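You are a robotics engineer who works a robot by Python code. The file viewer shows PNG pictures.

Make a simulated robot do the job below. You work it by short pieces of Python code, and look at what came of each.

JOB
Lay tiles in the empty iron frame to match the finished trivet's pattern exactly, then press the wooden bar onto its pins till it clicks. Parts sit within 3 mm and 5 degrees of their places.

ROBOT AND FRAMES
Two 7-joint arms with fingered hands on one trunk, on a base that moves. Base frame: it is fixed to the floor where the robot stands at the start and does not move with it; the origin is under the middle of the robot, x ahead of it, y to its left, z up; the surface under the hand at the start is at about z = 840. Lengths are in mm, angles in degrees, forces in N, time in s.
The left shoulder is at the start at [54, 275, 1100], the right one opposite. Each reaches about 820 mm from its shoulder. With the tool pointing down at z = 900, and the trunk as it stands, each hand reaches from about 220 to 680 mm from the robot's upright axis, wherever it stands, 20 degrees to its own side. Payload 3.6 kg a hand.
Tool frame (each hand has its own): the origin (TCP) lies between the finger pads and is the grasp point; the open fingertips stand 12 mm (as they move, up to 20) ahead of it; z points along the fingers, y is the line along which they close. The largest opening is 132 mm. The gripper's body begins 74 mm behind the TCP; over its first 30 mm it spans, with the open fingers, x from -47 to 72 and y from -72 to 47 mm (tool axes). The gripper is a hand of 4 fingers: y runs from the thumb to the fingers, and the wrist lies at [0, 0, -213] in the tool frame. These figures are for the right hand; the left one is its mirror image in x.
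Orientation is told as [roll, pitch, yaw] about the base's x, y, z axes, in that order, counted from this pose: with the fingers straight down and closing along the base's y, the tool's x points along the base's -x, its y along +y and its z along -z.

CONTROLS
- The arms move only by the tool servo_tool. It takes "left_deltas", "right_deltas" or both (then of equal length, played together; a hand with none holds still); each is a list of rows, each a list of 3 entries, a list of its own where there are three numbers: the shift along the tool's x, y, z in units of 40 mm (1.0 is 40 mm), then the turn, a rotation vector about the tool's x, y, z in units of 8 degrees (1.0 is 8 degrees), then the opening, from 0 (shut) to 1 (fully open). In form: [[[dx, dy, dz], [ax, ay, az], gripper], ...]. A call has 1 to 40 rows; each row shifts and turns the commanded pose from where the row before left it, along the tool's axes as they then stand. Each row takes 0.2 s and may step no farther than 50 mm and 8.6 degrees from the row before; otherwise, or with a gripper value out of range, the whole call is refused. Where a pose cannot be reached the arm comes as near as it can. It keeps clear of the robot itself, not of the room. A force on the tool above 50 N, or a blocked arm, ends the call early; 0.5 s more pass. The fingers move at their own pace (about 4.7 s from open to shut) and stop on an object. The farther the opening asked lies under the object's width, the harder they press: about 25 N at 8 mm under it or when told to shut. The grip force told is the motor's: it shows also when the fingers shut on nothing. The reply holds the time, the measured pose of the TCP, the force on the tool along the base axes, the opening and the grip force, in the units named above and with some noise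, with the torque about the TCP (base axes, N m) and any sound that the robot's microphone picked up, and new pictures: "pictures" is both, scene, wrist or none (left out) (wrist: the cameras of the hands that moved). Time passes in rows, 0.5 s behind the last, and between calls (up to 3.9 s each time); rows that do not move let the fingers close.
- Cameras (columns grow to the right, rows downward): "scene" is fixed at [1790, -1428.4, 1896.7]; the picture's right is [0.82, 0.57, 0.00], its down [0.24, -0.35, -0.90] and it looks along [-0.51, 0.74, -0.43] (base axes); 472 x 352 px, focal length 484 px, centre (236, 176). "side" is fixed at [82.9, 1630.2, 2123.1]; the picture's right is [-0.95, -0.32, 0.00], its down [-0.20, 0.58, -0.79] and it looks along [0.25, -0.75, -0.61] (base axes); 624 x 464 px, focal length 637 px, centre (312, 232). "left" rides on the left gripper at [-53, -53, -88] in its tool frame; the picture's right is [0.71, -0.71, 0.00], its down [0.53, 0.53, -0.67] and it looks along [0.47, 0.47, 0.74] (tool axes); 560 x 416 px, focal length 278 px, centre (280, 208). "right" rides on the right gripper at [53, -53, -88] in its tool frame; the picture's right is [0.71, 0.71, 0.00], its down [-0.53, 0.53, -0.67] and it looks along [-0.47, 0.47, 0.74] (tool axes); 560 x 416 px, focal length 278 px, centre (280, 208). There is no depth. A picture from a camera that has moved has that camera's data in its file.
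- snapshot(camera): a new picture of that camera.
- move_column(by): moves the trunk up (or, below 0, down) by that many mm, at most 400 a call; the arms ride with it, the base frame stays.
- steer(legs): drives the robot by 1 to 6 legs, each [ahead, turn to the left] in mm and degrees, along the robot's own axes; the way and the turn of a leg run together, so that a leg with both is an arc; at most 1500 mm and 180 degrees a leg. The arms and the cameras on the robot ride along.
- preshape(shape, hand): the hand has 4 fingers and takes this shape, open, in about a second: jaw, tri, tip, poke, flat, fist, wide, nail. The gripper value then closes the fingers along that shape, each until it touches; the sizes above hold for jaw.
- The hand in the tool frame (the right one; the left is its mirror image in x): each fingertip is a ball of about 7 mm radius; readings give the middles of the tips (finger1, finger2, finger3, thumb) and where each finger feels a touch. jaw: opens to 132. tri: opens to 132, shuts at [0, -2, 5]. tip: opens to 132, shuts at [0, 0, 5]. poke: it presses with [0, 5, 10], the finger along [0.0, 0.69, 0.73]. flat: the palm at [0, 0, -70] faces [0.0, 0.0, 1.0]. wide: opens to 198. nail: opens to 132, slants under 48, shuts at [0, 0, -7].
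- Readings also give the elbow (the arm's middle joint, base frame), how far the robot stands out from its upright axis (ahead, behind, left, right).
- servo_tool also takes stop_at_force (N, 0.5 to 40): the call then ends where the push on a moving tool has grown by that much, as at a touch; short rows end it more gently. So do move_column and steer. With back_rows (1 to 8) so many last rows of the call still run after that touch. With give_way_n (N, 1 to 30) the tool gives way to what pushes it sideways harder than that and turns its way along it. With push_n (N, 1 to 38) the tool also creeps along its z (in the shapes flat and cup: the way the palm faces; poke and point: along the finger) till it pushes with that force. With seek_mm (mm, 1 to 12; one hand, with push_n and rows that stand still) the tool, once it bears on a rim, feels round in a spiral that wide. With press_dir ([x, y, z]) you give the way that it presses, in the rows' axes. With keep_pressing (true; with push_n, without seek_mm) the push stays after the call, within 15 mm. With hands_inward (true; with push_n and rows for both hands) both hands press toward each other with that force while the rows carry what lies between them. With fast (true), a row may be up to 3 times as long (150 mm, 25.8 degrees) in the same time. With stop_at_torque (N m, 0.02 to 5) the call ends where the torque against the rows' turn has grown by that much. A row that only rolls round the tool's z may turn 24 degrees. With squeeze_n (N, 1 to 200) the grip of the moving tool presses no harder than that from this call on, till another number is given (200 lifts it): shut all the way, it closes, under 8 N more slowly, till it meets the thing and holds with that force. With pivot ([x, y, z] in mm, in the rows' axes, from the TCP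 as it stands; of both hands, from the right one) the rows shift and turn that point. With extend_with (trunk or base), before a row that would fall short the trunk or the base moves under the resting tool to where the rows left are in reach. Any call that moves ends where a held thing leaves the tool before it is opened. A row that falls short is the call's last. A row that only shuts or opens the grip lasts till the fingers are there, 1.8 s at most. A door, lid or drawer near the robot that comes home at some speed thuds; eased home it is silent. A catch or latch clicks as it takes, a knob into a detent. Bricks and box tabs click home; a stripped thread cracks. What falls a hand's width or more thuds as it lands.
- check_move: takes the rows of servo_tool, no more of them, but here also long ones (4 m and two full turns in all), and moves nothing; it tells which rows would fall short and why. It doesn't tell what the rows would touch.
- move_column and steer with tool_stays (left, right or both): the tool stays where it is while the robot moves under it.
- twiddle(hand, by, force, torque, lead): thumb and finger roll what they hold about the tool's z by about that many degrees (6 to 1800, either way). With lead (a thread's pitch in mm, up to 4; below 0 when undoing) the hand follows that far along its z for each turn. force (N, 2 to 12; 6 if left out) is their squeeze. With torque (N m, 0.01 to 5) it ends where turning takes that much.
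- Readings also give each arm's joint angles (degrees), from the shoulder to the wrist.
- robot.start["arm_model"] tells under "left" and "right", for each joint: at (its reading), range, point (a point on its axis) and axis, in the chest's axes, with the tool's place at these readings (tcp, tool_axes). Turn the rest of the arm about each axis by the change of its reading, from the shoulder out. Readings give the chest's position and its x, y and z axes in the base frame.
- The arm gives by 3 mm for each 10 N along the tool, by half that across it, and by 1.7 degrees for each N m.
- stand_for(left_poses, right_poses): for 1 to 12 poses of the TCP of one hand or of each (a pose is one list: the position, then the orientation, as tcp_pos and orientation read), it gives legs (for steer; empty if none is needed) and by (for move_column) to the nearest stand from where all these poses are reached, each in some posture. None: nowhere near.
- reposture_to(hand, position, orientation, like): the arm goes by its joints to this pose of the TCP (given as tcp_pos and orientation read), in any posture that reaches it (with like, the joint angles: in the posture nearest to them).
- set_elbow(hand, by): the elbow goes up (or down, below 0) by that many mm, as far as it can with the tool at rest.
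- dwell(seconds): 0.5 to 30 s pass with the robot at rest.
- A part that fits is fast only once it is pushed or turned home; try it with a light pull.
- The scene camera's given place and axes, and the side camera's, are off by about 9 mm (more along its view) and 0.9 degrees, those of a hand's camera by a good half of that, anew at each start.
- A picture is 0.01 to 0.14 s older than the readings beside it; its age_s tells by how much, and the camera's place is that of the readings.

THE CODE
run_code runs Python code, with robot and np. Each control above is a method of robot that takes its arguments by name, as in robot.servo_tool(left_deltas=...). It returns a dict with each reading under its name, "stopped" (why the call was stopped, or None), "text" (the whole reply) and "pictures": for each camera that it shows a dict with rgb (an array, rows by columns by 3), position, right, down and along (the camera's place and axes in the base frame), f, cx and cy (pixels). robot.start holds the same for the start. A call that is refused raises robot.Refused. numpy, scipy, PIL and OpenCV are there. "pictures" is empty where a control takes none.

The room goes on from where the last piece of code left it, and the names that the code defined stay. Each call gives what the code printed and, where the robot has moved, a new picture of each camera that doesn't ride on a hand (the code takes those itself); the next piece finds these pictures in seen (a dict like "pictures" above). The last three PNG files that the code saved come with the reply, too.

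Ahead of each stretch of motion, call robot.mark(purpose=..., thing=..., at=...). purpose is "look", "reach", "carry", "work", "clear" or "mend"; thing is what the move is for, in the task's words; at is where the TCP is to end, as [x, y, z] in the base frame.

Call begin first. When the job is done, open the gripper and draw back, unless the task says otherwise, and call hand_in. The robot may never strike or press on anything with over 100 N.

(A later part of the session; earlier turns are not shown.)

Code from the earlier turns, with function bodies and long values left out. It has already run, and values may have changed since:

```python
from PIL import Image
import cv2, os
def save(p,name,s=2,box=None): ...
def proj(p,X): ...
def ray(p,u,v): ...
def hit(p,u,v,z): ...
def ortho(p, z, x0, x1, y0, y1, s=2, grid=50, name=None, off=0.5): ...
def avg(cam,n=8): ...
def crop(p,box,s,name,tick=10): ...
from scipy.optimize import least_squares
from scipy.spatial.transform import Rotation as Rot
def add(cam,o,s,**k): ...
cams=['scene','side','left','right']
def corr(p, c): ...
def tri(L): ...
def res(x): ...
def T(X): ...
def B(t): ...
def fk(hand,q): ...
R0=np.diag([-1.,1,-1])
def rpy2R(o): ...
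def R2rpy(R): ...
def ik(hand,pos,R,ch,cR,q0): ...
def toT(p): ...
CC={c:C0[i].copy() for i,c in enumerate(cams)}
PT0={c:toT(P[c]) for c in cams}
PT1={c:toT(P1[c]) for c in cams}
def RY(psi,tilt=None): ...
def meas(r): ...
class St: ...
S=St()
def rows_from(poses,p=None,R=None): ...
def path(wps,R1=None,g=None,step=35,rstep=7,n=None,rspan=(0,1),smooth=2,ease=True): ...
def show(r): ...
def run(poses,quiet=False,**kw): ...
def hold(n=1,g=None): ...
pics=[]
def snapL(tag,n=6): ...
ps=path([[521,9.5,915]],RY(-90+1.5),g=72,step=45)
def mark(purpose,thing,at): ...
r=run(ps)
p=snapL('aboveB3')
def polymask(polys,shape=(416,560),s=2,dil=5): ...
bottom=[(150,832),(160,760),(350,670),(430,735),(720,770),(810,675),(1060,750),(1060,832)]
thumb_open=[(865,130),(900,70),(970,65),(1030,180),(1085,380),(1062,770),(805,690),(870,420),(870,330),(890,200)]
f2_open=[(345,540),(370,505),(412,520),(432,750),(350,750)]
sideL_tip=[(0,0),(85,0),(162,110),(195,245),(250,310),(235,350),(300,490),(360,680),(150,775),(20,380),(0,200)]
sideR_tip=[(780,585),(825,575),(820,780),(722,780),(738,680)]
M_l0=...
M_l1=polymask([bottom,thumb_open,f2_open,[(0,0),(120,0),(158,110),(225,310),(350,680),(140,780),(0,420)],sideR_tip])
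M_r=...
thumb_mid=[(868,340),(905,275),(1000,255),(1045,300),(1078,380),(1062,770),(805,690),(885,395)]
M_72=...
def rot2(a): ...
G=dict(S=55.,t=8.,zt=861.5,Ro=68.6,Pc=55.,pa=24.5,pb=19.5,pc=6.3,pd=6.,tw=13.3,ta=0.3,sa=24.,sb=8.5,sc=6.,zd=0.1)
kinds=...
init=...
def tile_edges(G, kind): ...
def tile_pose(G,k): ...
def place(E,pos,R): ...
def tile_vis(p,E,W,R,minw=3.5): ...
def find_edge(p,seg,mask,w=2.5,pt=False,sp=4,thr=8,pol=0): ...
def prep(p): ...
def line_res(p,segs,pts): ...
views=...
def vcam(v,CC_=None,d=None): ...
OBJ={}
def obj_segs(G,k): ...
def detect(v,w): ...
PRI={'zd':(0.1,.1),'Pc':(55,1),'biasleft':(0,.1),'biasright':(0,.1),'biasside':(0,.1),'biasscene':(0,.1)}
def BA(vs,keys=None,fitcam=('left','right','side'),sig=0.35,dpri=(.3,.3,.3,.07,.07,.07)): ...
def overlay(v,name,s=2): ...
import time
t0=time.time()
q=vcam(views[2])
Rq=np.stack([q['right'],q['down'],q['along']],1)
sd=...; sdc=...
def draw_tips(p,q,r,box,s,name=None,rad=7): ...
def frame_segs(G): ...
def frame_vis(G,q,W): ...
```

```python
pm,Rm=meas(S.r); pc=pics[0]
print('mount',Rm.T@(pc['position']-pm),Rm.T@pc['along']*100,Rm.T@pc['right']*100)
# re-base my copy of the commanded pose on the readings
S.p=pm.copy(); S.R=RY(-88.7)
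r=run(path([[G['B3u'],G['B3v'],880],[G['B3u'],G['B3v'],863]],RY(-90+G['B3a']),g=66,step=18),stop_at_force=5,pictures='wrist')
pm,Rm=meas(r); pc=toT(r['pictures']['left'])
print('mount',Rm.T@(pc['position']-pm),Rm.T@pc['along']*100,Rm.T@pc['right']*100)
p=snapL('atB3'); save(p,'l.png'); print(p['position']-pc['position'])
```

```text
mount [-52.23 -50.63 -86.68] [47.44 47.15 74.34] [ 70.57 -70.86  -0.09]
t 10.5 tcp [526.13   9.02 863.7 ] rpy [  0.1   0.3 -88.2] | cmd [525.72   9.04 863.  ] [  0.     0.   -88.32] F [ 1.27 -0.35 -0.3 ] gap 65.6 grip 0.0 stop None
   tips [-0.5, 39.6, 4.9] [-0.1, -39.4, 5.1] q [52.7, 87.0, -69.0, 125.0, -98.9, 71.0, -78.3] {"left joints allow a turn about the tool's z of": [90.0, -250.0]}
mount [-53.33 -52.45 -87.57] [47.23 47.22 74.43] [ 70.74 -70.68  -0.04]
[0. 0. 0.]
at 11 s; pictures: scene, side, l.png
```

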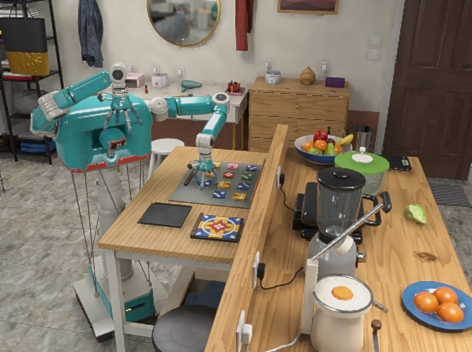

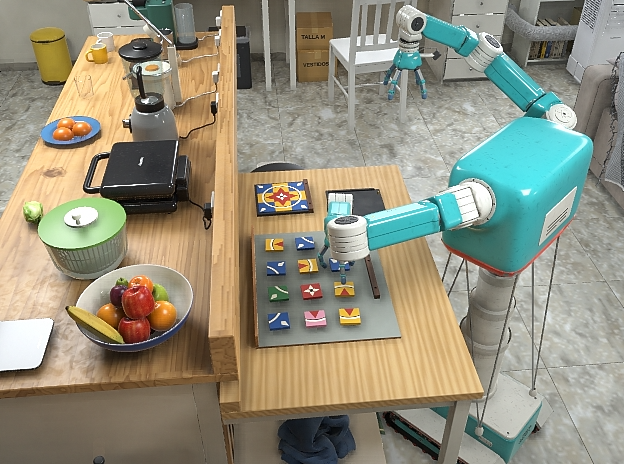

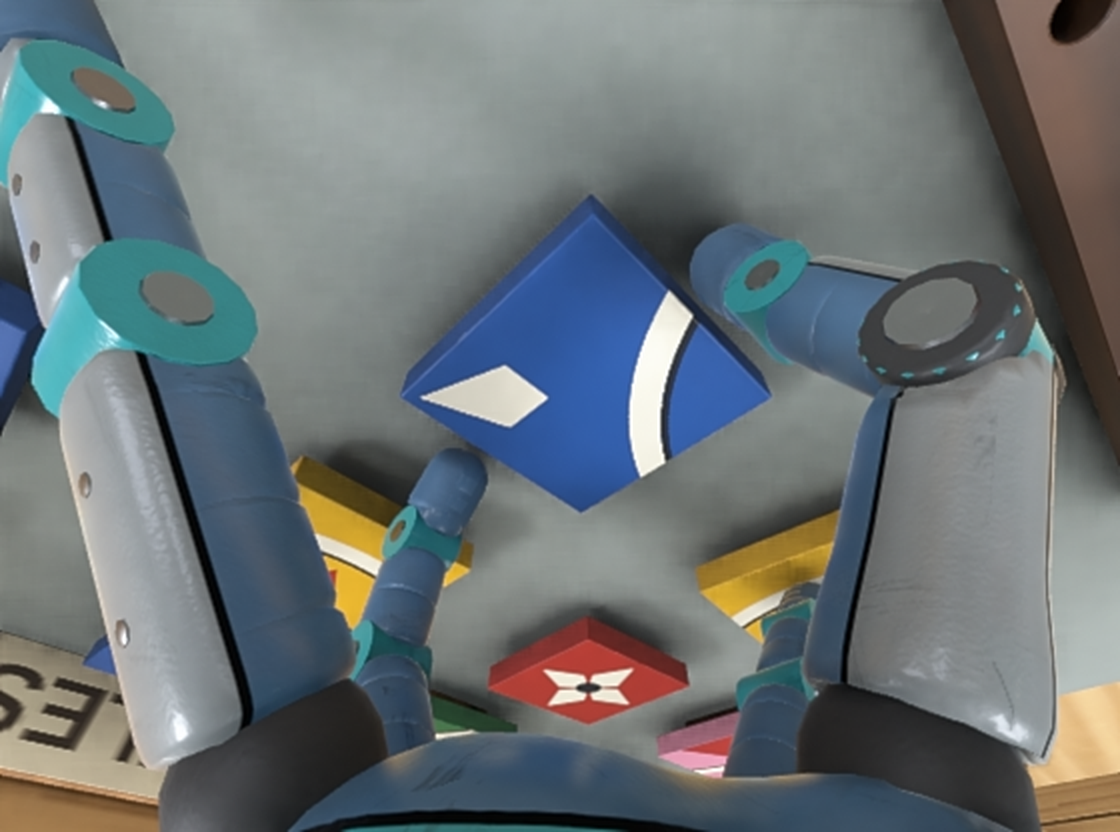

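```python
al=np.array([.4722,.4722,.7443]);al/=np.linalg.norm(al); ri=np.array([1,-1,0])/2**.5; MR=np.stack([ri,np.cross(al,ri),al],1); MP=np.array([-53,-53,-87.6])
def tcp_of(p):
    R=np.stack([p['right'],p['down'],p['along']],1)@MR.T; return p['position']-R@MP,R
for p in pics: a,R=tcp_of(p); print(p['tag'],a,R2rpy(R))
thumb_55=[(655,300),(680,245),(735,220),(812,245),(920,265),(890,400),(760,370),(670,335)]
f2_55=[(440,440),(490,425),(510,470),(465,560),(433,660),(436,750),(350,750),(350,640),(382,525)]
thumb_mid2=[(840,345),(885,275),(1000,255),(1045,300),(1078,380),(1062,770),(795,690),(865,395)]
sideL2=[(0,0),(105,0),(190,110),(220,245),(275,310),(255,350),(315,490),(368,680),(150,775),(20,380),(0,200)]
M_60=polymask([bottom,sideL2,sideR_tip,thumb_mid2,thumb_55,f2_55],dil=2)
def addview(p,objs,mask,cam='left',keep=True):
    v=dict(p=prep(p),cam=cam,mask=mask,objs=list(objs),d=np.zeros(6))
    if keep: views.append(v)
    return v
v=addview(pics[1],kinds,M_60)
G.update(Fu=429.8,Fv=-308.6,Fa=0.3)
for i in (3,4): views[i]['objs'].append('frame')
PRI.update(Fn=(101,.1),Fe=(84,.1),sb=(9,.1),Fzf=(844.5,3))
use=[x for x in views if x['cam']!='side']
for w in [2.5,1.5]:
    for x in use: detect(x,w)
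    sd,sdc=BA(use,fitcam=('left','right'))
for x in use: print(x['cam'],len(x['e']),np.median(abs(x['e'])),x['d'])
def pg(sd): print(' '.join(f"{k}={G[k]:.2f}({sd[k]:.2f})" for k in sd))
pg(sd); print(CC,sdc)
r=run(hold(2,g=44),squeeze_n=10); print(r['text'])
p=snapL('gripB3'); save(p,'l.png')
```

```text
aboveB3 [522.38   9.62 915.19] [  0.12   0.2  -88.68]
atB3 [526.7    8.72 863.68] [  0.09   0.32 -88.22]
left 116 0.063126278284316 [ 0.05  0.01  0.05 -0.03  0.03 -0.02]
left 197 0.07410912525868663 [ 0.02  0.09 -0.03 -0.01 -0.    0.03]
left 410 0.05995170311019424 [ 0.09 -0.41 -0.54 -0.01 -0.02  0.02]
right 153 0.061717486867297416 [-0.18  0.01  0.09 -0.03 -0.02 -0.03]
right 135 0.08537139144667846 [ 0.19  0.   -0.09  0.01  0.03  0.02]
left 340 0.10006693987834762 [-0.18  0.31  0.51  0.05 -0.02 -0.04]
S=54.85(0.08) t=8.41(0.04) zt=861.04(2.94) Ro=68.61(0.27) Pc=55.05(0.21) pa=24.44(0.13) pb=17.40(0.10) pc=5.43(0.11) pd=5.43(0.12) tw=14.00(0.13) ta=1.25(0.26) sa=23.43(0.55) sb=9.00(0.10) sc=6.95(0.28) zd=0.28(0.04) Y1u=715.22(0.79) Y1v=-100.36(1.05) Y1a=-3.02(0.86) B2u=715.17(0.73) B2v=10.03(1.08) B2a=-2.61(0.48) Gu=715.12(0.83) Gv=120.38(1.15) Ga=3.02(0.47) B4u=719.69(1.03) B4v=228.93(1.24) B4a=3.11(0.31) B1u=620.11(0.67) B1v=-100.25(0.79) B1a=2.33(0.27) Y2u=619.97(0.64) Y2v=10.00(0.84) Y2a=1.97(0.23) redu=619.93(0.77) redv=120.04(0.90) reda=4.03(0.22) Ku=619.95(1.00) Kv=230.41(1.01) Ka=1.07(0.45) B3u=524.80(0.60) B3v=10.07(0.66) B3a=1.99(0.17) Y3u=524.77(0.75) Y3v=120.16(0.73) Y3a=-4.01(0.21) Y4u=524.80(0.99) Y4v=230.42(0.85) Y4a=-2.98(0.44) biasscene=0.00(0.10) biasside=0.00(0.10) biasleft=-0.13(0.02) biasright=-0.16(0.03) Fu=429.48(1.18) Fv=-307.50(0.72) Fa=-0.03(0.17) Fw=83.60(20.00) Fo=92.04(0.29) Fzr=848.76(3.24) Fzf=844.50(3.00) Fn=101.00(0.10) Fe=84.00(0.10)
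{'scene': array([-0.64,  1.77, -7.75, -0.11,  0.03, -0.44]), 'side': array([  3.37,   9.02, -18.97,  -0.22,  -0.28,  -0.19]), 'left': array([-2.67, -0.91,  0.87,  0.03, -0.06, -0.3 ]), 'right': array([ 1.87,  1.39,  0.19, -0.37,  0.19, -0.09])} [[0.57 1.96 2.24 0.05 0.11 0.13]
 [1.01 2.04 2.34 0.11 0.13 0.13]]
t 11.8 tcp [526.56   8.5  864.2 ] rpy [  0.1   0.3 -88.1] | cmd [525.72   9.04 863.  ] [  0.     0.   -88.32] F [0.8  0.08 2.6 ] gap 52.9 grip 9.7 stop None
   tips [0.2, 30.8, 4.0] [-0.1, -31.9, 4.8] q [52.7, 86.9, -68.9, 125.0, -98.9, 71.2, -78.2] {'left_mean force': [-0.19, 0.05, 0.98], 'left_touch': [None, [1.1, 26.6, 3.7], [90.2, 0.5, 2.4], [0.2, -27.9, 5.0]], 'right_mean force': [0.17, -0.11, -0.04], "left joints allow a turn about the tool's z of": [90.0, -250.0]}
t: 11.8
left_tcp_pos: [476.8, 223.6, 864.2]
left_orientation: [0.1, 0.3, -63.9]
left_contact_force: [0.7, 0.4, 2.6]
left_mean force: [-0.19, 0.05, 0.98]
left_wrist_torque: [0.3, 0.15, 0.05]
left_finger_gap: 52.9
left_grasp_force: 9.7
left_shape: tip
left_fingertips: [[-84.9, 0.2, -0.1], [0.2, 30.8, 4.0], [88.5, 0.8, -1.8], [-0.1, -31.9, 4.8]]
left_touch: [-, [1.1, 26.6, 3.7], [90.2, 0.5, 2.4], [0.2, -27.9, 5.0]]
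left_joint angles: [52.7, 86.9, -68.9, 125.0, -98.9, 71.2, -78.2]
left_elbow: [384.1, 477.9, 1179.4]
right_tcp_pos: [398.7, -197.8, 1255.5]
right_orientation: [0.0, 0.1, -23.8]
right_contact_force: [-0.3, 0.6, -0.2]
right_mean force: [0.17, -0.11, -0.04]
right_wrist_torque: [0.02, -0.03, 0.02]
right_finger_gap: 131.8
right_grasp_force: 0.0
right_shape: jaw
right_fingertips: [[71.5, 0.7, 5.3], [0.4, 72.0, 4.8], [-72.1, 0.3, 5.5], [-0.2, -73.0, 5.4]]
right_joint angles: [117.3, 28.7, -61.2, 62.4, 109.7, -115.0, -23.2]
right_elbow: [188.3, -351.5, 1336.0]
left joints allow a turn about the tool's z of: [90.0, -250.0]
trunk travel left (down, up): [-435.0, 241.0]
robot x, y, heading: [11.3, 18.4, -24.0]
stands out: [525.0, 250.0, 644.0, 347.0]
chest position: [13.7, 15.4, 1158.7]
chest axes: [[0.9137, -0.4055, -0.0259], [0.4057, 0.914, 0.0002], [0.0236, -0.0107, 0.9997]]
at 12 s; pictures: scene, side, l.png
```

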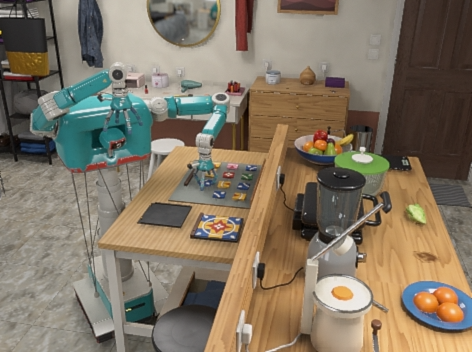

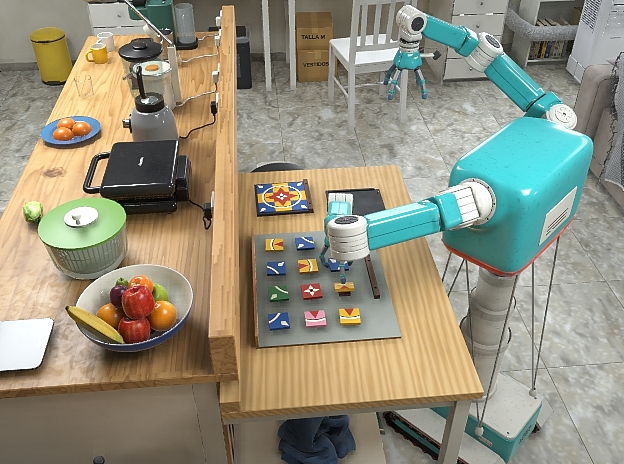

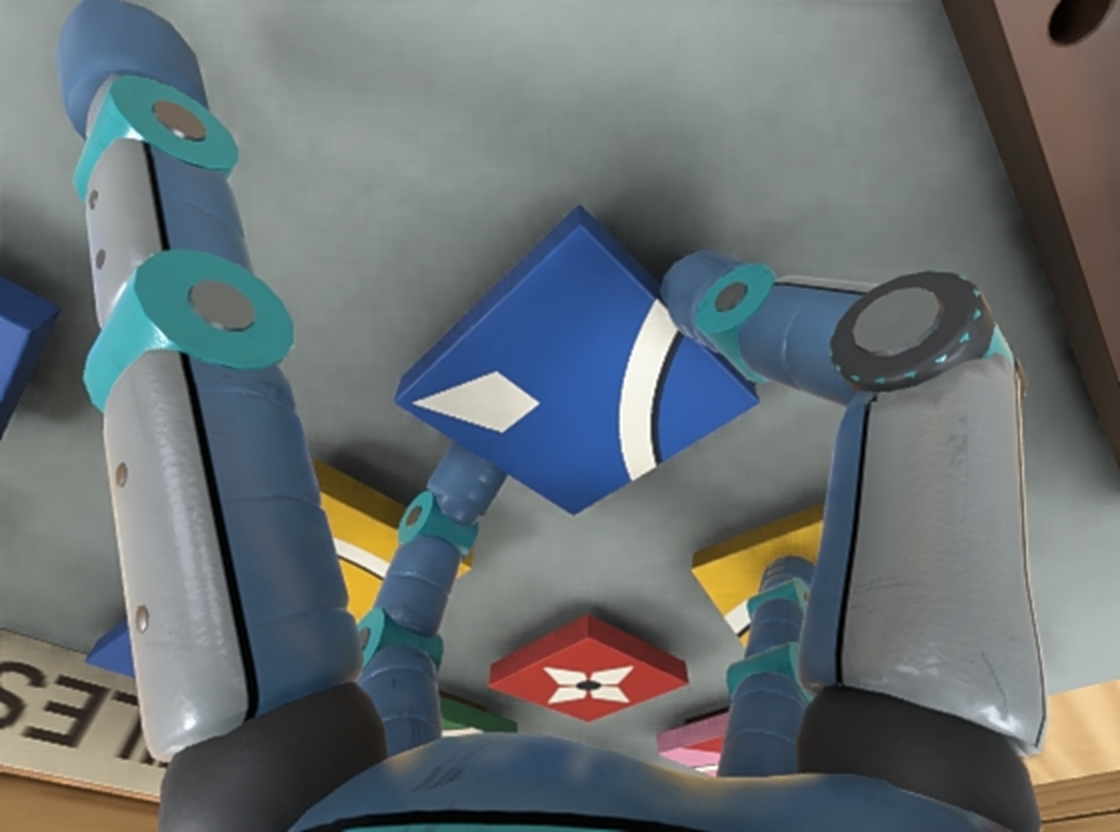

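```python
for a,b,r in S.log: print(r['left_finger_gap'],r['left_fingertips'])
sideL3=[(55,0),(170,0),(210,70),(240,160),(245,255),(297,315),(280,360),(325,500),(368,680),(150,775),(80,390),(70,180)]
sideR3=[(765,555),(815,555),(820,780),(718,780),(725,670)]
thumb_g=[(655,300),(672,258),(710,248),(780,270),(900,275),(870,410),(750,385),(670,335)]
thumb_mid3=[(828,350),(870,285),(980,268),(1022,360),(1050,760),(795,690),(845,400)]
M_g=polymask([bottom,sideL3,sideL2,sideR3,thumb_mid3,thumb_g,f2_55],dil=2)
def fit6(q,kind,pos,R,mask,ws=(6,4,2,1.5),dof=6,sides=None,ret=False):
    prep(q); E=tile_edges(G,kind)
    for w in ws:
        W=place(E,pos,R); sel=tile_vis(q,E,W,R)
        if sides is not None: sel=[j for j in sel if E[j][3]==-1 or (E[j][2]=='top' and E[j][3] in sides)]
        m=np.array([(j,*x) for j in sel for x in find_edge(q,W[j],mask,w,E[j][2]=='pt',sp=3)])
        if len(m)<8: return None
        def mk(x):
            x=np.r_[x[0],x[1],0,0,0,x[2]] if dof==3 else (np.r_[x[0],x[1],x[3],0,0,x[2]] if dof==4 else x)
            return pos+x[:3],Rot.from_rotvec(np.radians(x[3:])).as_matrix()@R
        f=lambda x:np.r_[line_res(q,place(E,*mk(x))[m[:,0].astype(int)],m[:,1:3])-G['biasleft']*m[:,3],x*.01]
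        s=least_squares(f,np.zeros(dof),loss='cauchy',f_scale=max(.3,w/5)); pos,R=mk(s.x)
    return pos,R,len(m),np.median(abs(s.fun[:-dof]))
def eul(R): return Rot.from_matrix(R).as_euler('xyz',degrees=True)
def RZ(a): return Rot.from_euler('z',a,degrees=True).as_matrix()
for p in pics[1:3]:
    q=corr(prep(p),CC['left']); print(p['tag'],tcp_of(p)[0])
    for k in ['B3','Y3','red']:
        o=fit6(q,kinds[k][0],*tile_pose(G,k),M_g if p is pics[2] else M_60)
        if o: print(k,o[0],eul(o[1]@RZ(-kinds[k][1])),o[2:])
def draw_tips(p,box,s,name=None,rad=7):
    im=crop(p,box,s,None,tick=0); pos,R=tcp_of(p); q=corr(p,CC['left'])
    for tp in p['r']['left_fingertips']:
        c=pos+R@np.array(tp); d=c-q['position']; D=np.linalg.norm(d); d/=D; a=np.cross(d,[0,0,1.]);a/=np.linalg.norm(a);b=np.cross(d,a)
        ring=np.array([c+rad*(np.cos(t)*a+np.sin(t)*b) for t in np.linspace(0,6.283,40)])
        uv=(proj(q,ring)-box[:2])*s
        cv2.polylines(im,[np.round(uv).astype(np.int32)],True,(255,0,0),1); cc=(proj(q,c)-box[:2])*s; cv2.circle(im,(int(cc[0]),int(cc[1])),2,(255,0,0),-1)
    if name: Image.fromarray(im).save(name)
    return im
draw_tips(pics[2],(0,0,460,330),3,'a.png');draw_tips(pics[1],(0,0,460,330),3,'b.png')
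crop(avg('side'),(290,220,400,320),9,'c.png');
```

```text
72.1 [[-94.9, 1.1, -8.0], [-0.1, 43.2, 5.3], [94.7, -0.3, -7.8], [0.0, -43.2, 4.7]]
65.6 [[-94.2, -0.2, -6.5], [-0.5, 39.6, 4.9], [93.8, -0.2, -7.9], [-0.1, -39.4, 5.1]]
52.9 [[-84.9, 0.2, -0.1], [0.2, 30.8, 4.0], [88.5, 0.8, -1.8], [-0.1, -31.9, 4.8]]
atB3 [526.7    8.72 863.68]
B3 [524.28   9.81 861.35] [0.   0.24 2.04] (204, np.float64(0.06992170197544362))
Y3 [515.42 104.85 875.02] [9.34 4.45 3.04] (56, np.float64(0.09046428690635927))
red [619.72 120.08 861.27] [ 0.18 -0.05  4.03] (118, np.float64(0.0866798416873582))
gripB3 [526.24   8.45 863.33]
B3 [526.48   9.63 860.6 ] [-0.16  0.39  2.17] (199, np.float64(0.07019799973072721))
Y3 [519.21 110.42 871.89] [ 10.55  -2.97 -10.71] (27, np.float64(0.05118009134120555))
red [619.13 120.08 860.14] [ 0.07 -0.04  4.03] (111, np.float64(0.07984765978064373))
at 12 s; pictures: a.png, b.png, c.png
```

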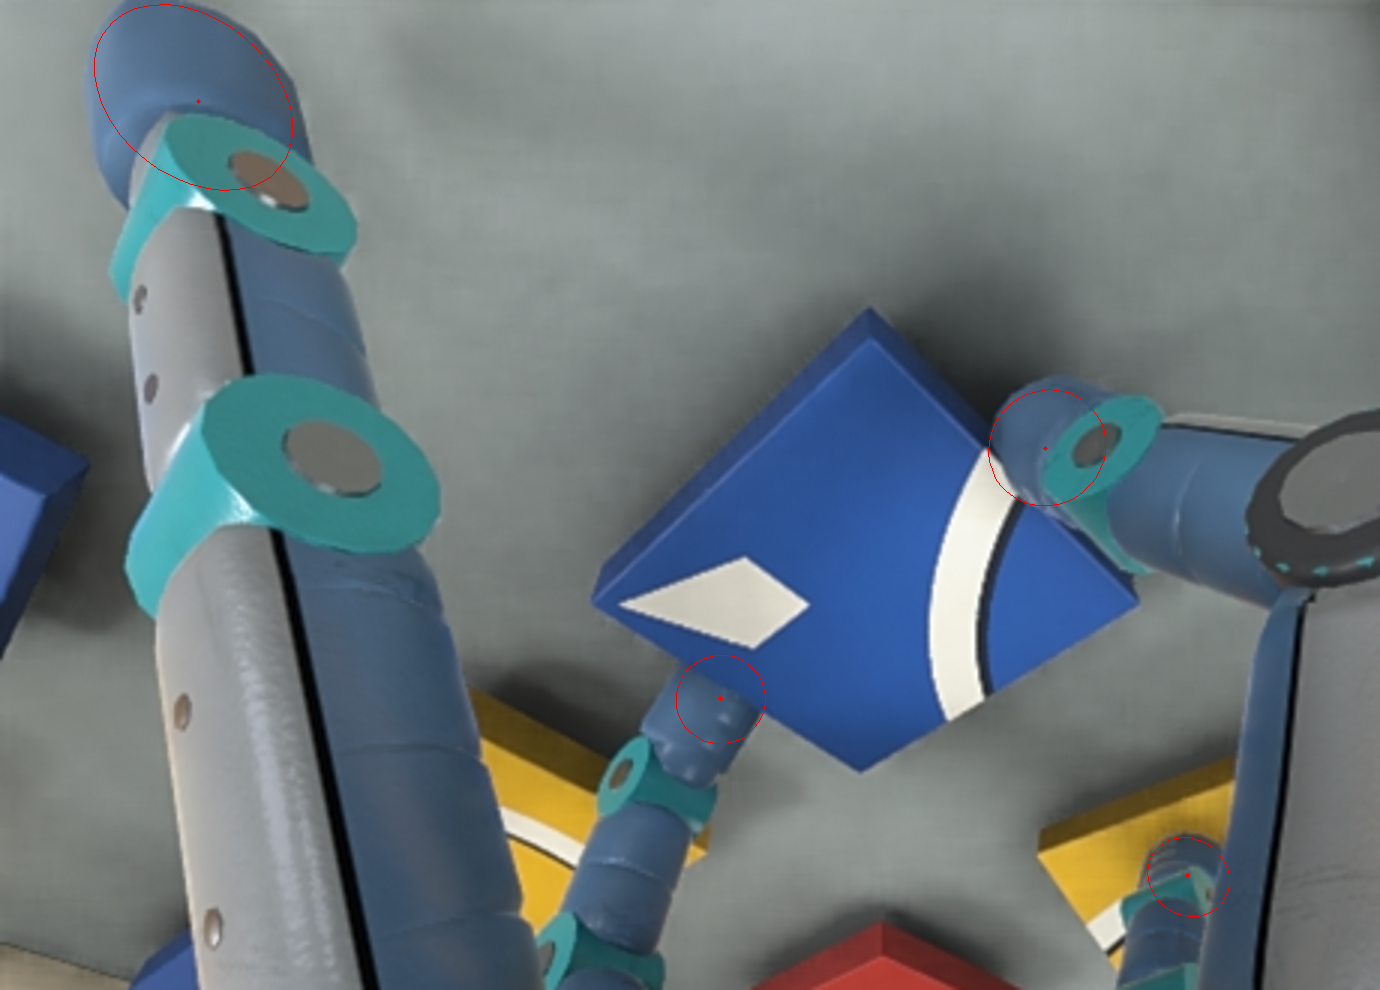

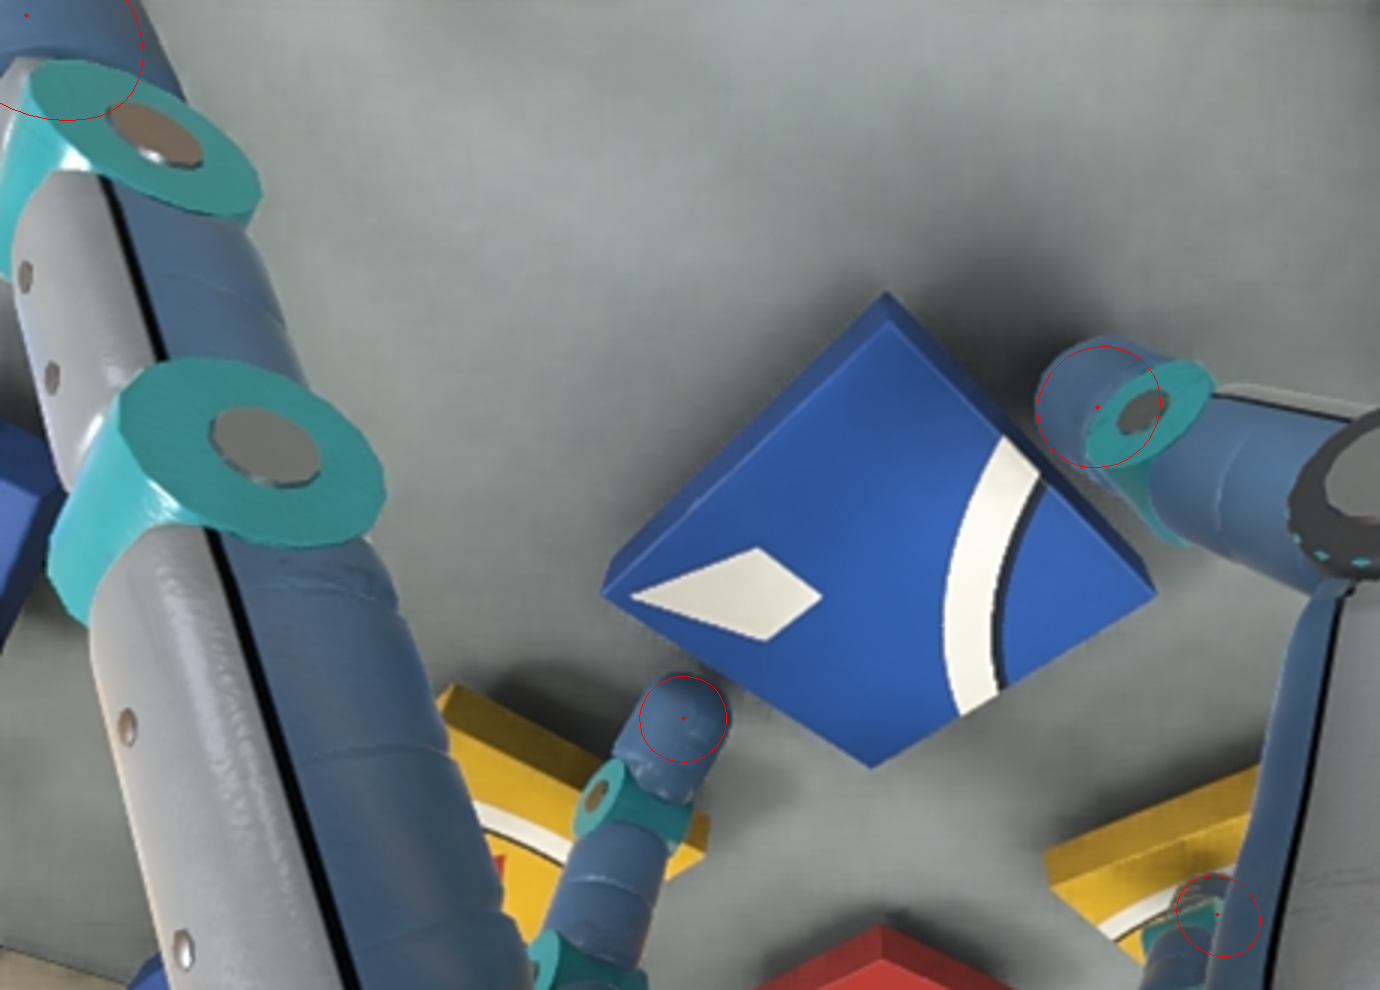

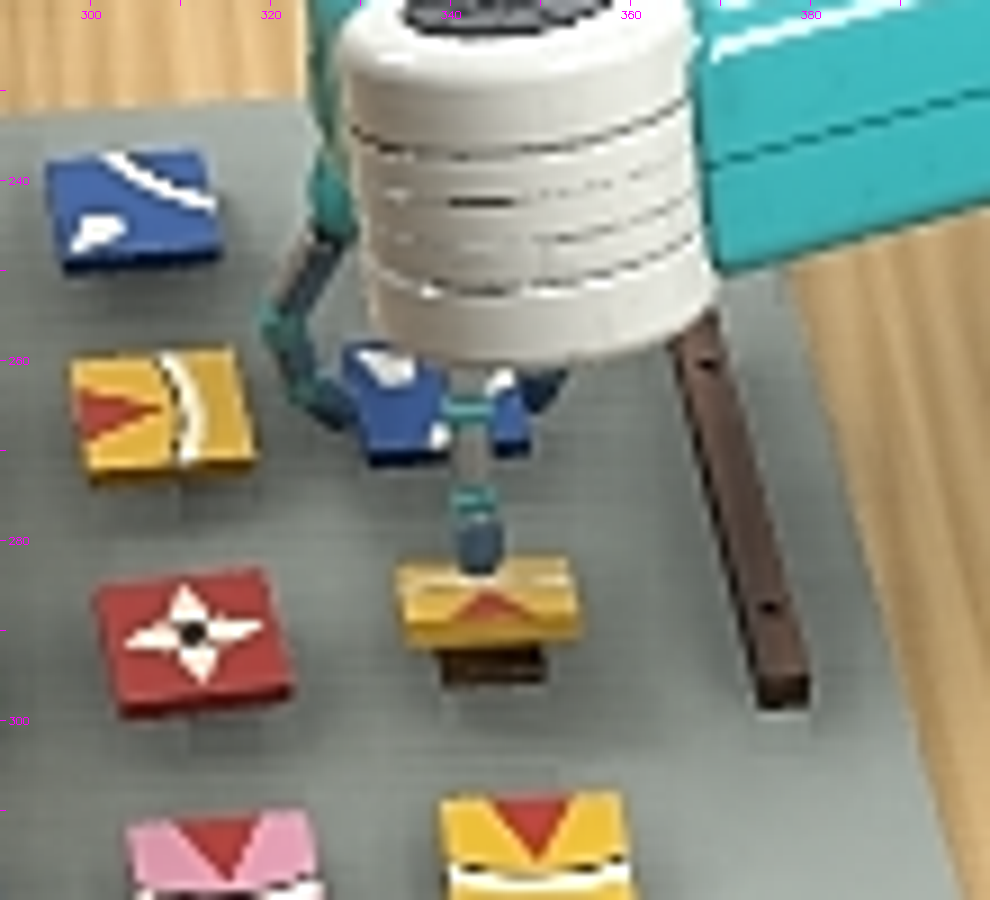

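```python
mark('carry','blue corner tile',[463,-361,857])
p0=S.p.copy()
ps=[(p0+[0,0,z],S.R.copy(),S.g) for z in (1.5,3,5,8)]
S.p=ps[-1][0]
ps+=path([p0+[0,0,40],[463,-360,900],[463,-360,868]],RY(-90.3),step=36); S.p=p0
c=robot.check_move(left_deltas=rows_from(ps))['text']; print(len(ps),c)
if 'every row' in c:
    r=run(ps); print(r['left_fingertips'])
    p=snapL('hoverB3'); save(p,'l.png'); print(tcp_of(p)[0],R2rpy(tcp_of(p)[1]))
    pr=toT(avg('right')); save(pr,'r.png')
    crop(avg('side'),(245,170,410,350),6,'c.png');
```

```text
20 every row is in reach
left fingertips at the last pose, as now bent (base frame): [[605.0, -215.0, 869.0], [599.0, -125.0, 865.0], [535.0, -57.0, 871.0], [541.0, -151.0, 863.0]]
t 16.2 tcp [ 463.25 -358.5   869.7 ] rpy [  0.2  -0.1 -90.2] | cmd [ 463. -360.  868.] [  0.    0.  -90.3] F [-0.84  0.82 -0.5 ] gap 53.0 grip 9.5 stop None
   tips [0.2, 30.8, 4.0] [-0.1, -31.9, 4.8] q [80.9, 18.7, -72.8, 49.9, -97.4, 83.2, -85.8] {'left_touch': [None, [0.3, 26.9, 4.2], None, [-0.3, -27.9, 5.0]], "left joints allow a turn about the tool's z of": [80.0, -260.0]}
[[-83.8, -0.1, 0.9], [0.2, 30.8, 4.0], [83.0, 0.7, 1.2], [-0.1, -31.9, 4.8]]
[ 463.06 -359.92  869.01] [  0.36  -0.14 -90.16]
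at 16 s; pictures: scene, side, l.png, r.png, c.png
```

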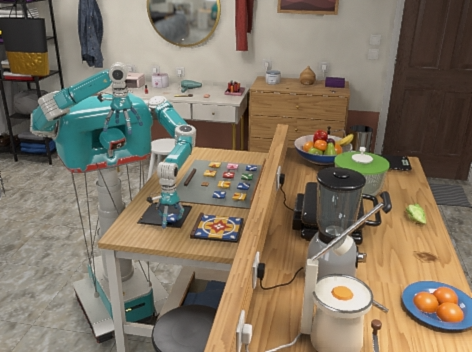

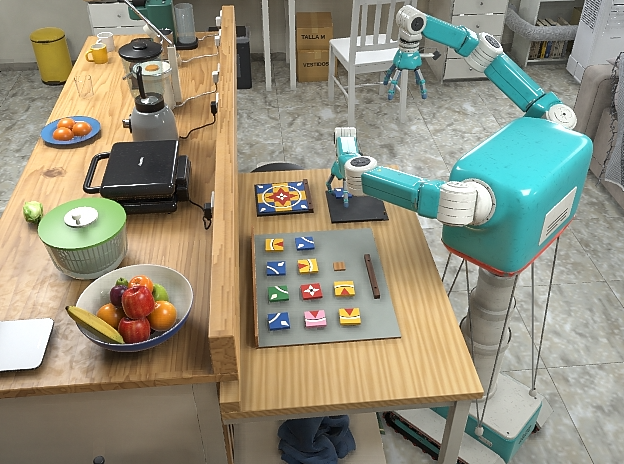

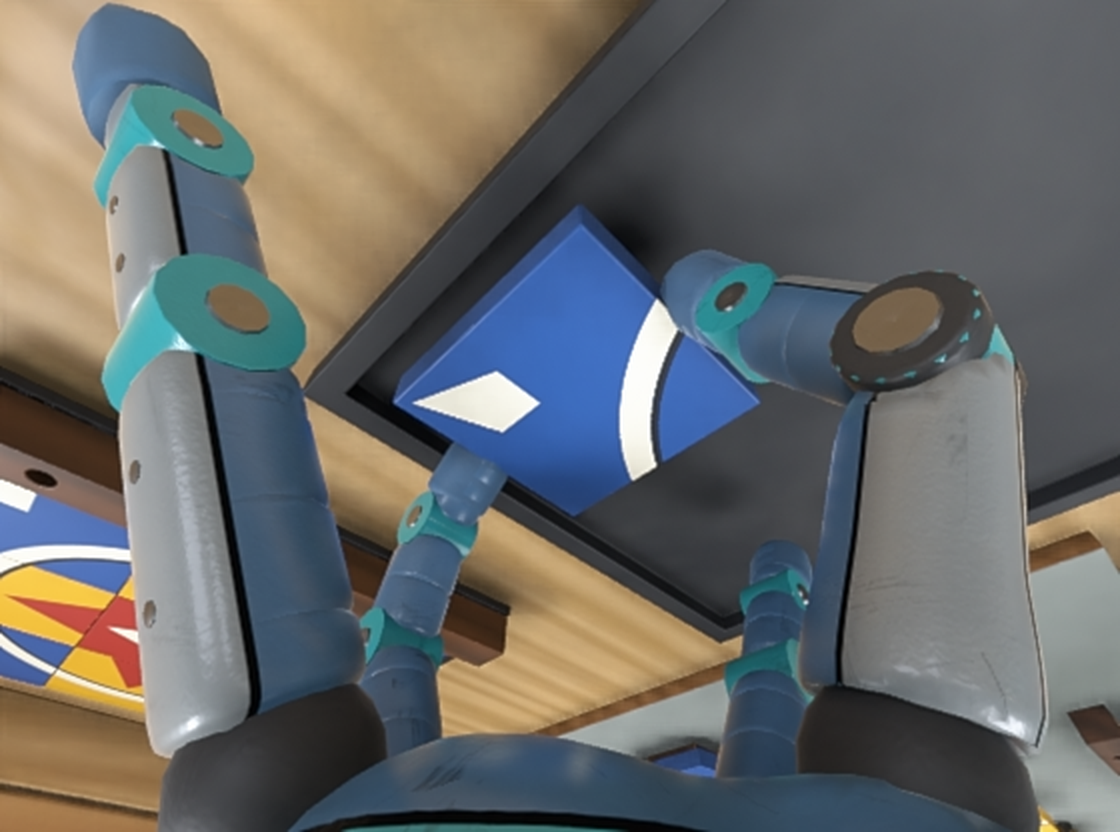

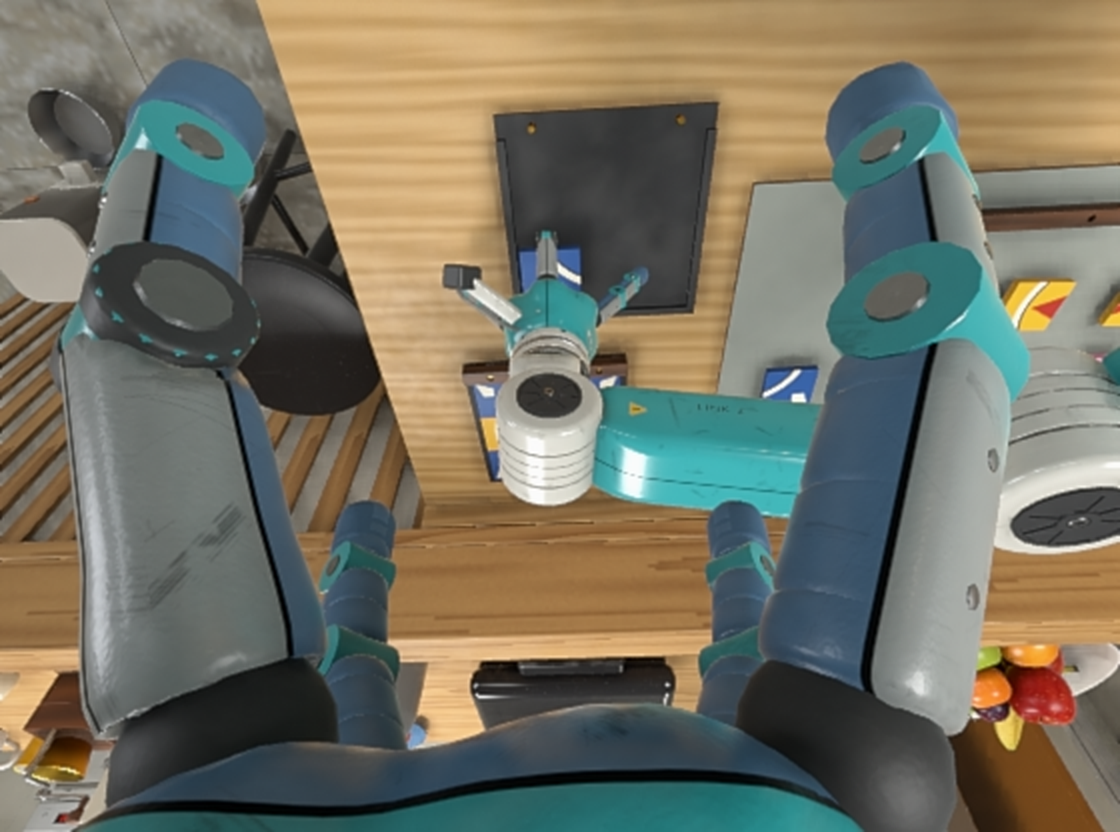

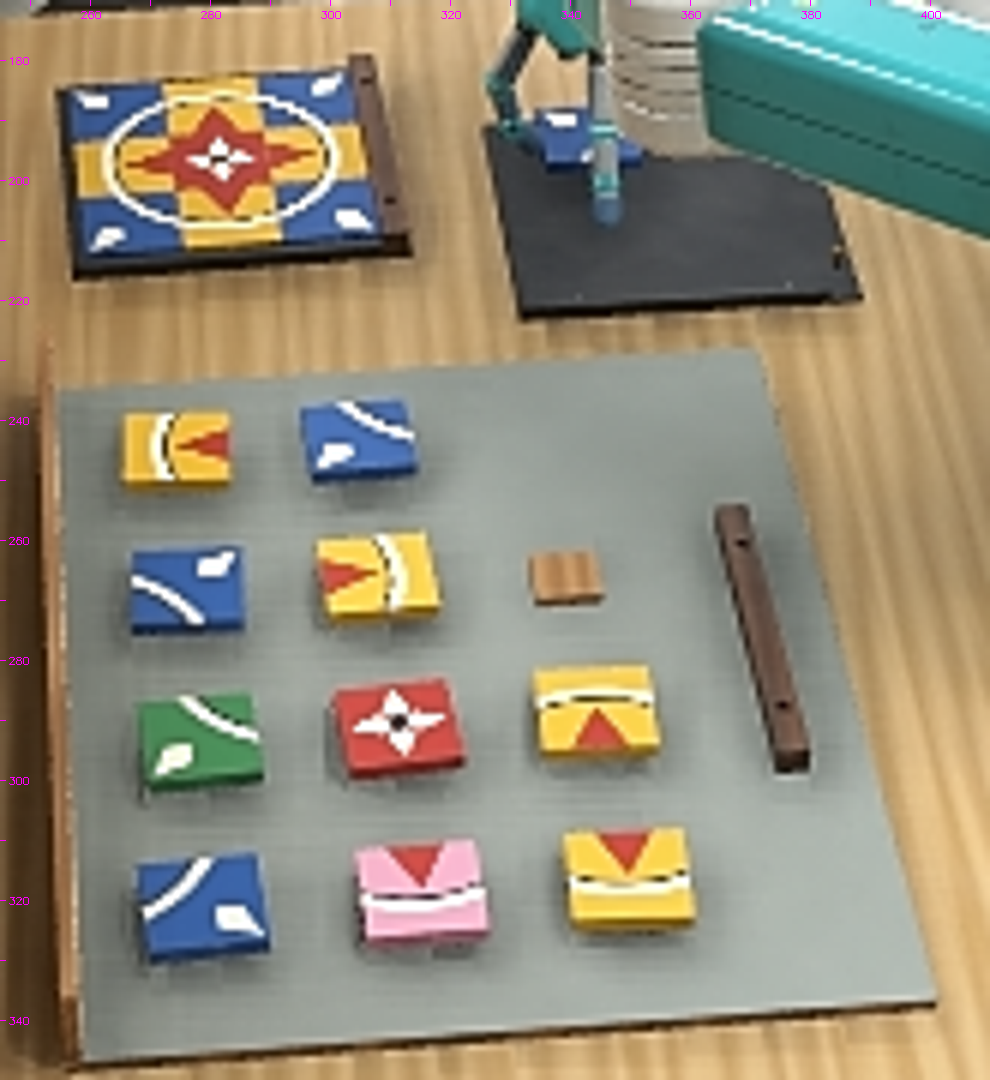

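```python
sideL4=[(68,0),(180,0),(222,80),(256,160),(258,258),(308,320),(296,375),(335,500),(370,690),(150,775),(100,390),(88,180)]
sideR4=[(750,545),(810,535),(825,780),(716,780),(722,670)]
M_g=polymask([bottom,sideL4,sideL3,sideR4,thumb_mid3,thumb_g,f2_55],dil=2)
def tilemask(q,pos,R,dil=4):
    h=G['S']/2; c=np.array([[a,b,z] for a in(-h,h) for b in(-h,h) for z in(0,-8.4)])@R.T+pos
    if ((c-q['position'])@q['along']).min()<5: return np.zeros((416,560),bool)
    hull=cv2.convexHull(proj(q,c).astype(np.float32))[:,0]
    return polymask([hull],s=1,dil=dil)
def held(p,kind,rel0,mask=None):
    # rel0: canonical tile yaw minus hand yaw
    q=corr(prep(p),CC['left']); a,R=tcp_of(p)
    o=fit6(q,kind,a+R@np.array([0.5,0,2.7]),R@R0@RZ(rel0),M_g if mask is None else mask)
    print('held: pos',o[0],'eul',eul(o[1]),'in tool',R.T@(o[0]-a),o[2:])
    return o[0],o[1]
p=pics[-1]; hp,hR=held(p,'B',0)
q=corr(p,CC['left'])
g=dict(q); g['rgb']=np.clip((p['rgb']/255)**.6*330-30,0,255)
ortho(g,848.5,390,540,-420,-200,5,grid=10,name='a.png')
crop(g,(130,0,400,330),3,'b.png');
```

```text
held: pos [ 463.23 -358.77  866.3 ] eul [ -0.01  -0.76 -89.94] in tool [1.16 0.15 2.71] (212, np.float64(0.11487862942534965))
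at 16 s; pictures: a.png, b.png
```

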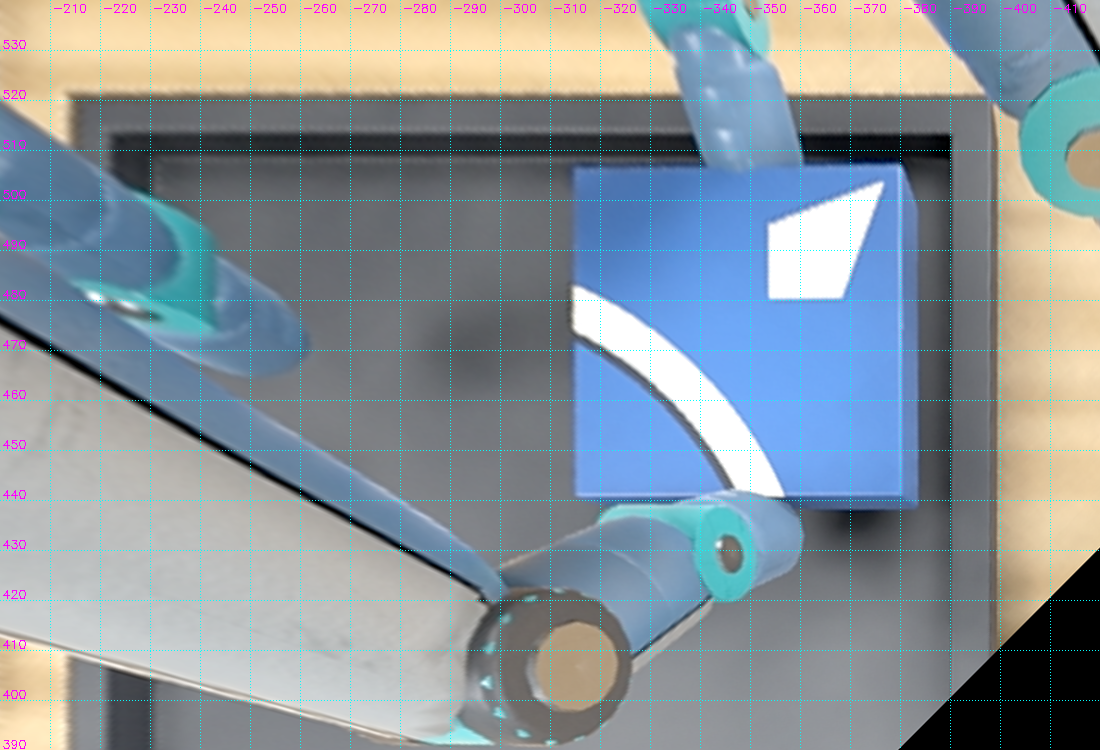

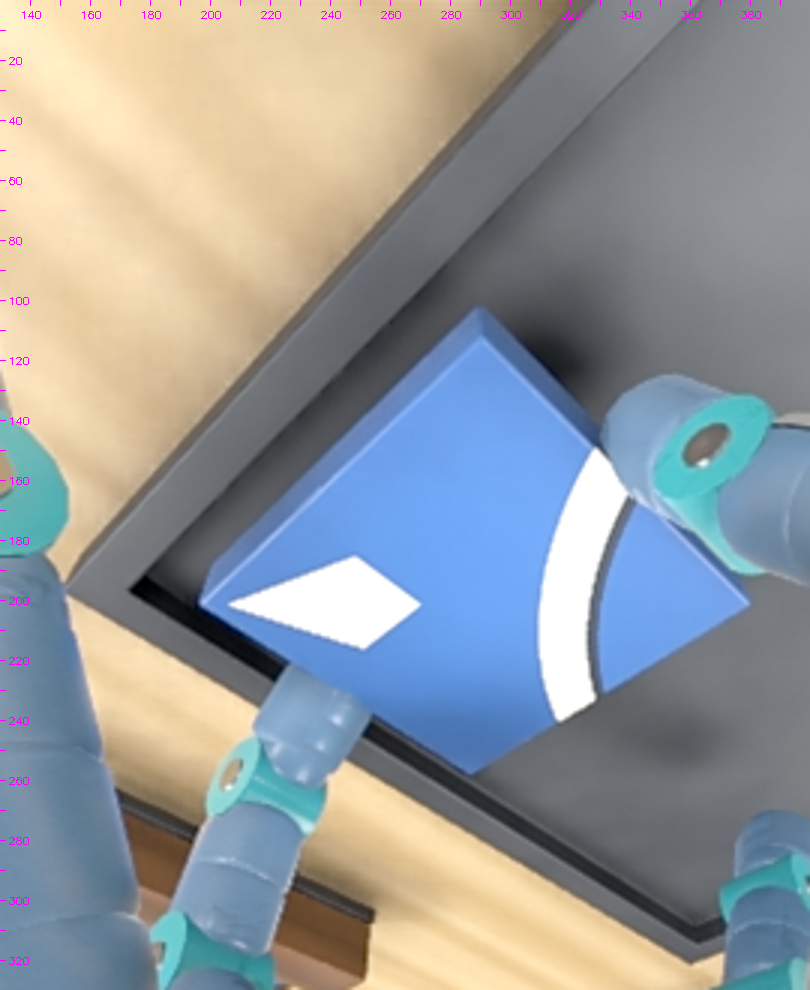

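```python
def frame_vis(G,q,W):
    sel=[]; N=np.array([[1,0,0],[0,1,0],[0,-1,0]])
    for i in range(3):
        if (q['position']-W[i].mean(0))@N[i]<0: sel.append(i)
        if (q['position']-W[3+i].mean(0))@N[i]<0:
            a,b=proj(q,clipseg(q,W[3+i])); d=(b-a)/np.linalg.norm(b-a); x=proj(q,W[6+i].mean(0))-a
            if abs(d[0]*x[1]-d[1]*x[0])>3: sel+=[3+i,6+i]
        else: sel.append(3+i)
    return sel
def clipseg(q,s):
    z=(s-q['position'])@q['along']; s=s.copy()
    for i in (0,1):
        if z[i]<30<z[1-i]: s[i]=s[i]+(s[1-i]-s[i])*(30-z[i])/(z[1-i]-z[i])
    return s
OBJ['frame']=(frame_segs,frame_vis)
def detect(v,w):
    q=vcam(v); v['m']={}
    for k in v['objs']:
        W=obj_segs(G,k)
        if k in OBJ: sel=OBJ[k][1](G,q,W); ispt=lambda j:False
        else:
            E=tile_edges(G,kinds[k][0]); sel=tile_vis(q,E,W,tile_pose(G,k)[1]); ispt=lambda j:E[j][2]=='pt'
        L=[(j,*x) for j in sel for x in find_edge(q,W[j],v['mask'],w,ispt(j),thr=5 if k in OBJ else 8)]
        if L: v['m'][k]=np.array(L)
v=addview(p,['frame'],M_g|tilemask(q,hp,hR))
G.update(Fu=429.2,Fv=-306.5,Fw=84.1,Fo=92.1,Fzr=848.6,Fzf=843.6,Fa=0)
PRI['Fzf']=(844,20)
use=[x for x in views if x['cam']!='side']
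for w in [2.5,1.5,1.5]:
    for x in use: detect(x,w)
    sd,sdc=BA(use,fitcam=('left','right'),dpri=(.4,.4,.4,.07,.07,.07))
for x in use: print(x['cam'],len(x['e']),np.median(abs(x['e'])),x['d'])
pg(sd); print(CC,sdc); overlay(v,'a.png')
```

```text
left 116 0.062141498632512615 [ 0.08 -0.01  0.08 -0.02  0.03 -0.02]
left 195 0.07243421618049845 [ 0.06  0.12  0.03 -0.02  0.01  0.04]
left 410 0.06173733802872522 [ 0.12 -0.4  -0.56 -0.01 -0.02  0.02]
right 153 0.06536230790466663 [-0.32  0.06  0.11 -0.04 -0.03 -0.02]
right 132 0.07791803490604138 [ 0.36 -0.05 -0.11  0.02  0.04  0.02]
left 340 0.10100350916886897 [-0.16  0.32  0.52  0.04 -0.01 -0.03]
left 206 0.06545541544829803 [-0.14 -0.04 -0.08  0.01 -0.01 -0.02]
S=54.83(0.09) t=8.41(0.04) zt=861.48(2.89) Ro=68.59(0.27) Pc=55.04(0.21) pa=24.43(0.13) pb=17.39(0.10) pc=5.44(0.12) pd=5.43(0.12) tw=14.00(0.13) ta=1.26(0.26) sa=23.41(0.55) sb=9.00(0.10) sc=6.94(0.28) zd=0.28(0.04) Y1u=715.12(0.82) Y1v=-100.63(0.92) Y1a=-3.14(0.86) B2u=715.15(0.78) B2v=9.74(0.95) B2a=-2.67(0.46) Gu=715.20(0.81) Gv=120.04(1.03) Ga=2.98(0.45) B4u=719.88(0.89) B4v=228.56(1.14) B4a=3.05(0.28) B1u=620.03(0.70) B1v=-100.39(0.75) B1a=2.26(0.24) Y2u=620.00(0.68) Y2v=9.79(0.80) Y2a=1.91(0.20) redu=620.06(0.74) redv=119.80(0.87) reda=3.97(0.18) Ku=620.18(0.85) Kv=230.13(0.99) Ka=0.99(0.43) B3u=524.86(0.64) B3v=9.94(0.69) B3a=1.94(0.12) Y3u=524.92(0.71) Y3v=120.00(0.76) Y3a=-4.06(0.16) Y4u=525.04(0.83) Y4v=230.22(0.88) Y4a=-3.03(0.42) biasscene=-0.00(0.10) biasside=-0.00(0.10) biasleft=-0.13(0.02) biasright=-0.16(0.03) Fu=428.95(0.71) Fv=-306.96(0.63) Fa=-0.14(0.10) Fw=83.94(0.16) Fo=91.80(0.17) Fzr=849.68(2.93) Fzf=844.20(2.93) Fn=101.00(0.10) Fe=84.00(0.10)
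{'scene': array([-0.64,  1.77, -7.75, -0.11,  0.03, -0.44]), 'side': array([  3.37,   9.02, -18.97,  -0.22,  -0.28,  -0.19]), 'left': array([-2.77, -0.67,  0.55,  0.04, -0.09, -0.27]), 'right': array([ 2.68,  0.92,  0.14, -0.41,  0.12, -0.02])} [[0.61 1.94 2.21 0.05 0.07 0.09]
 [0.81 1.99 2.26 0.1  0.09 0.09]]
at 16 s; pictures: a.png
```

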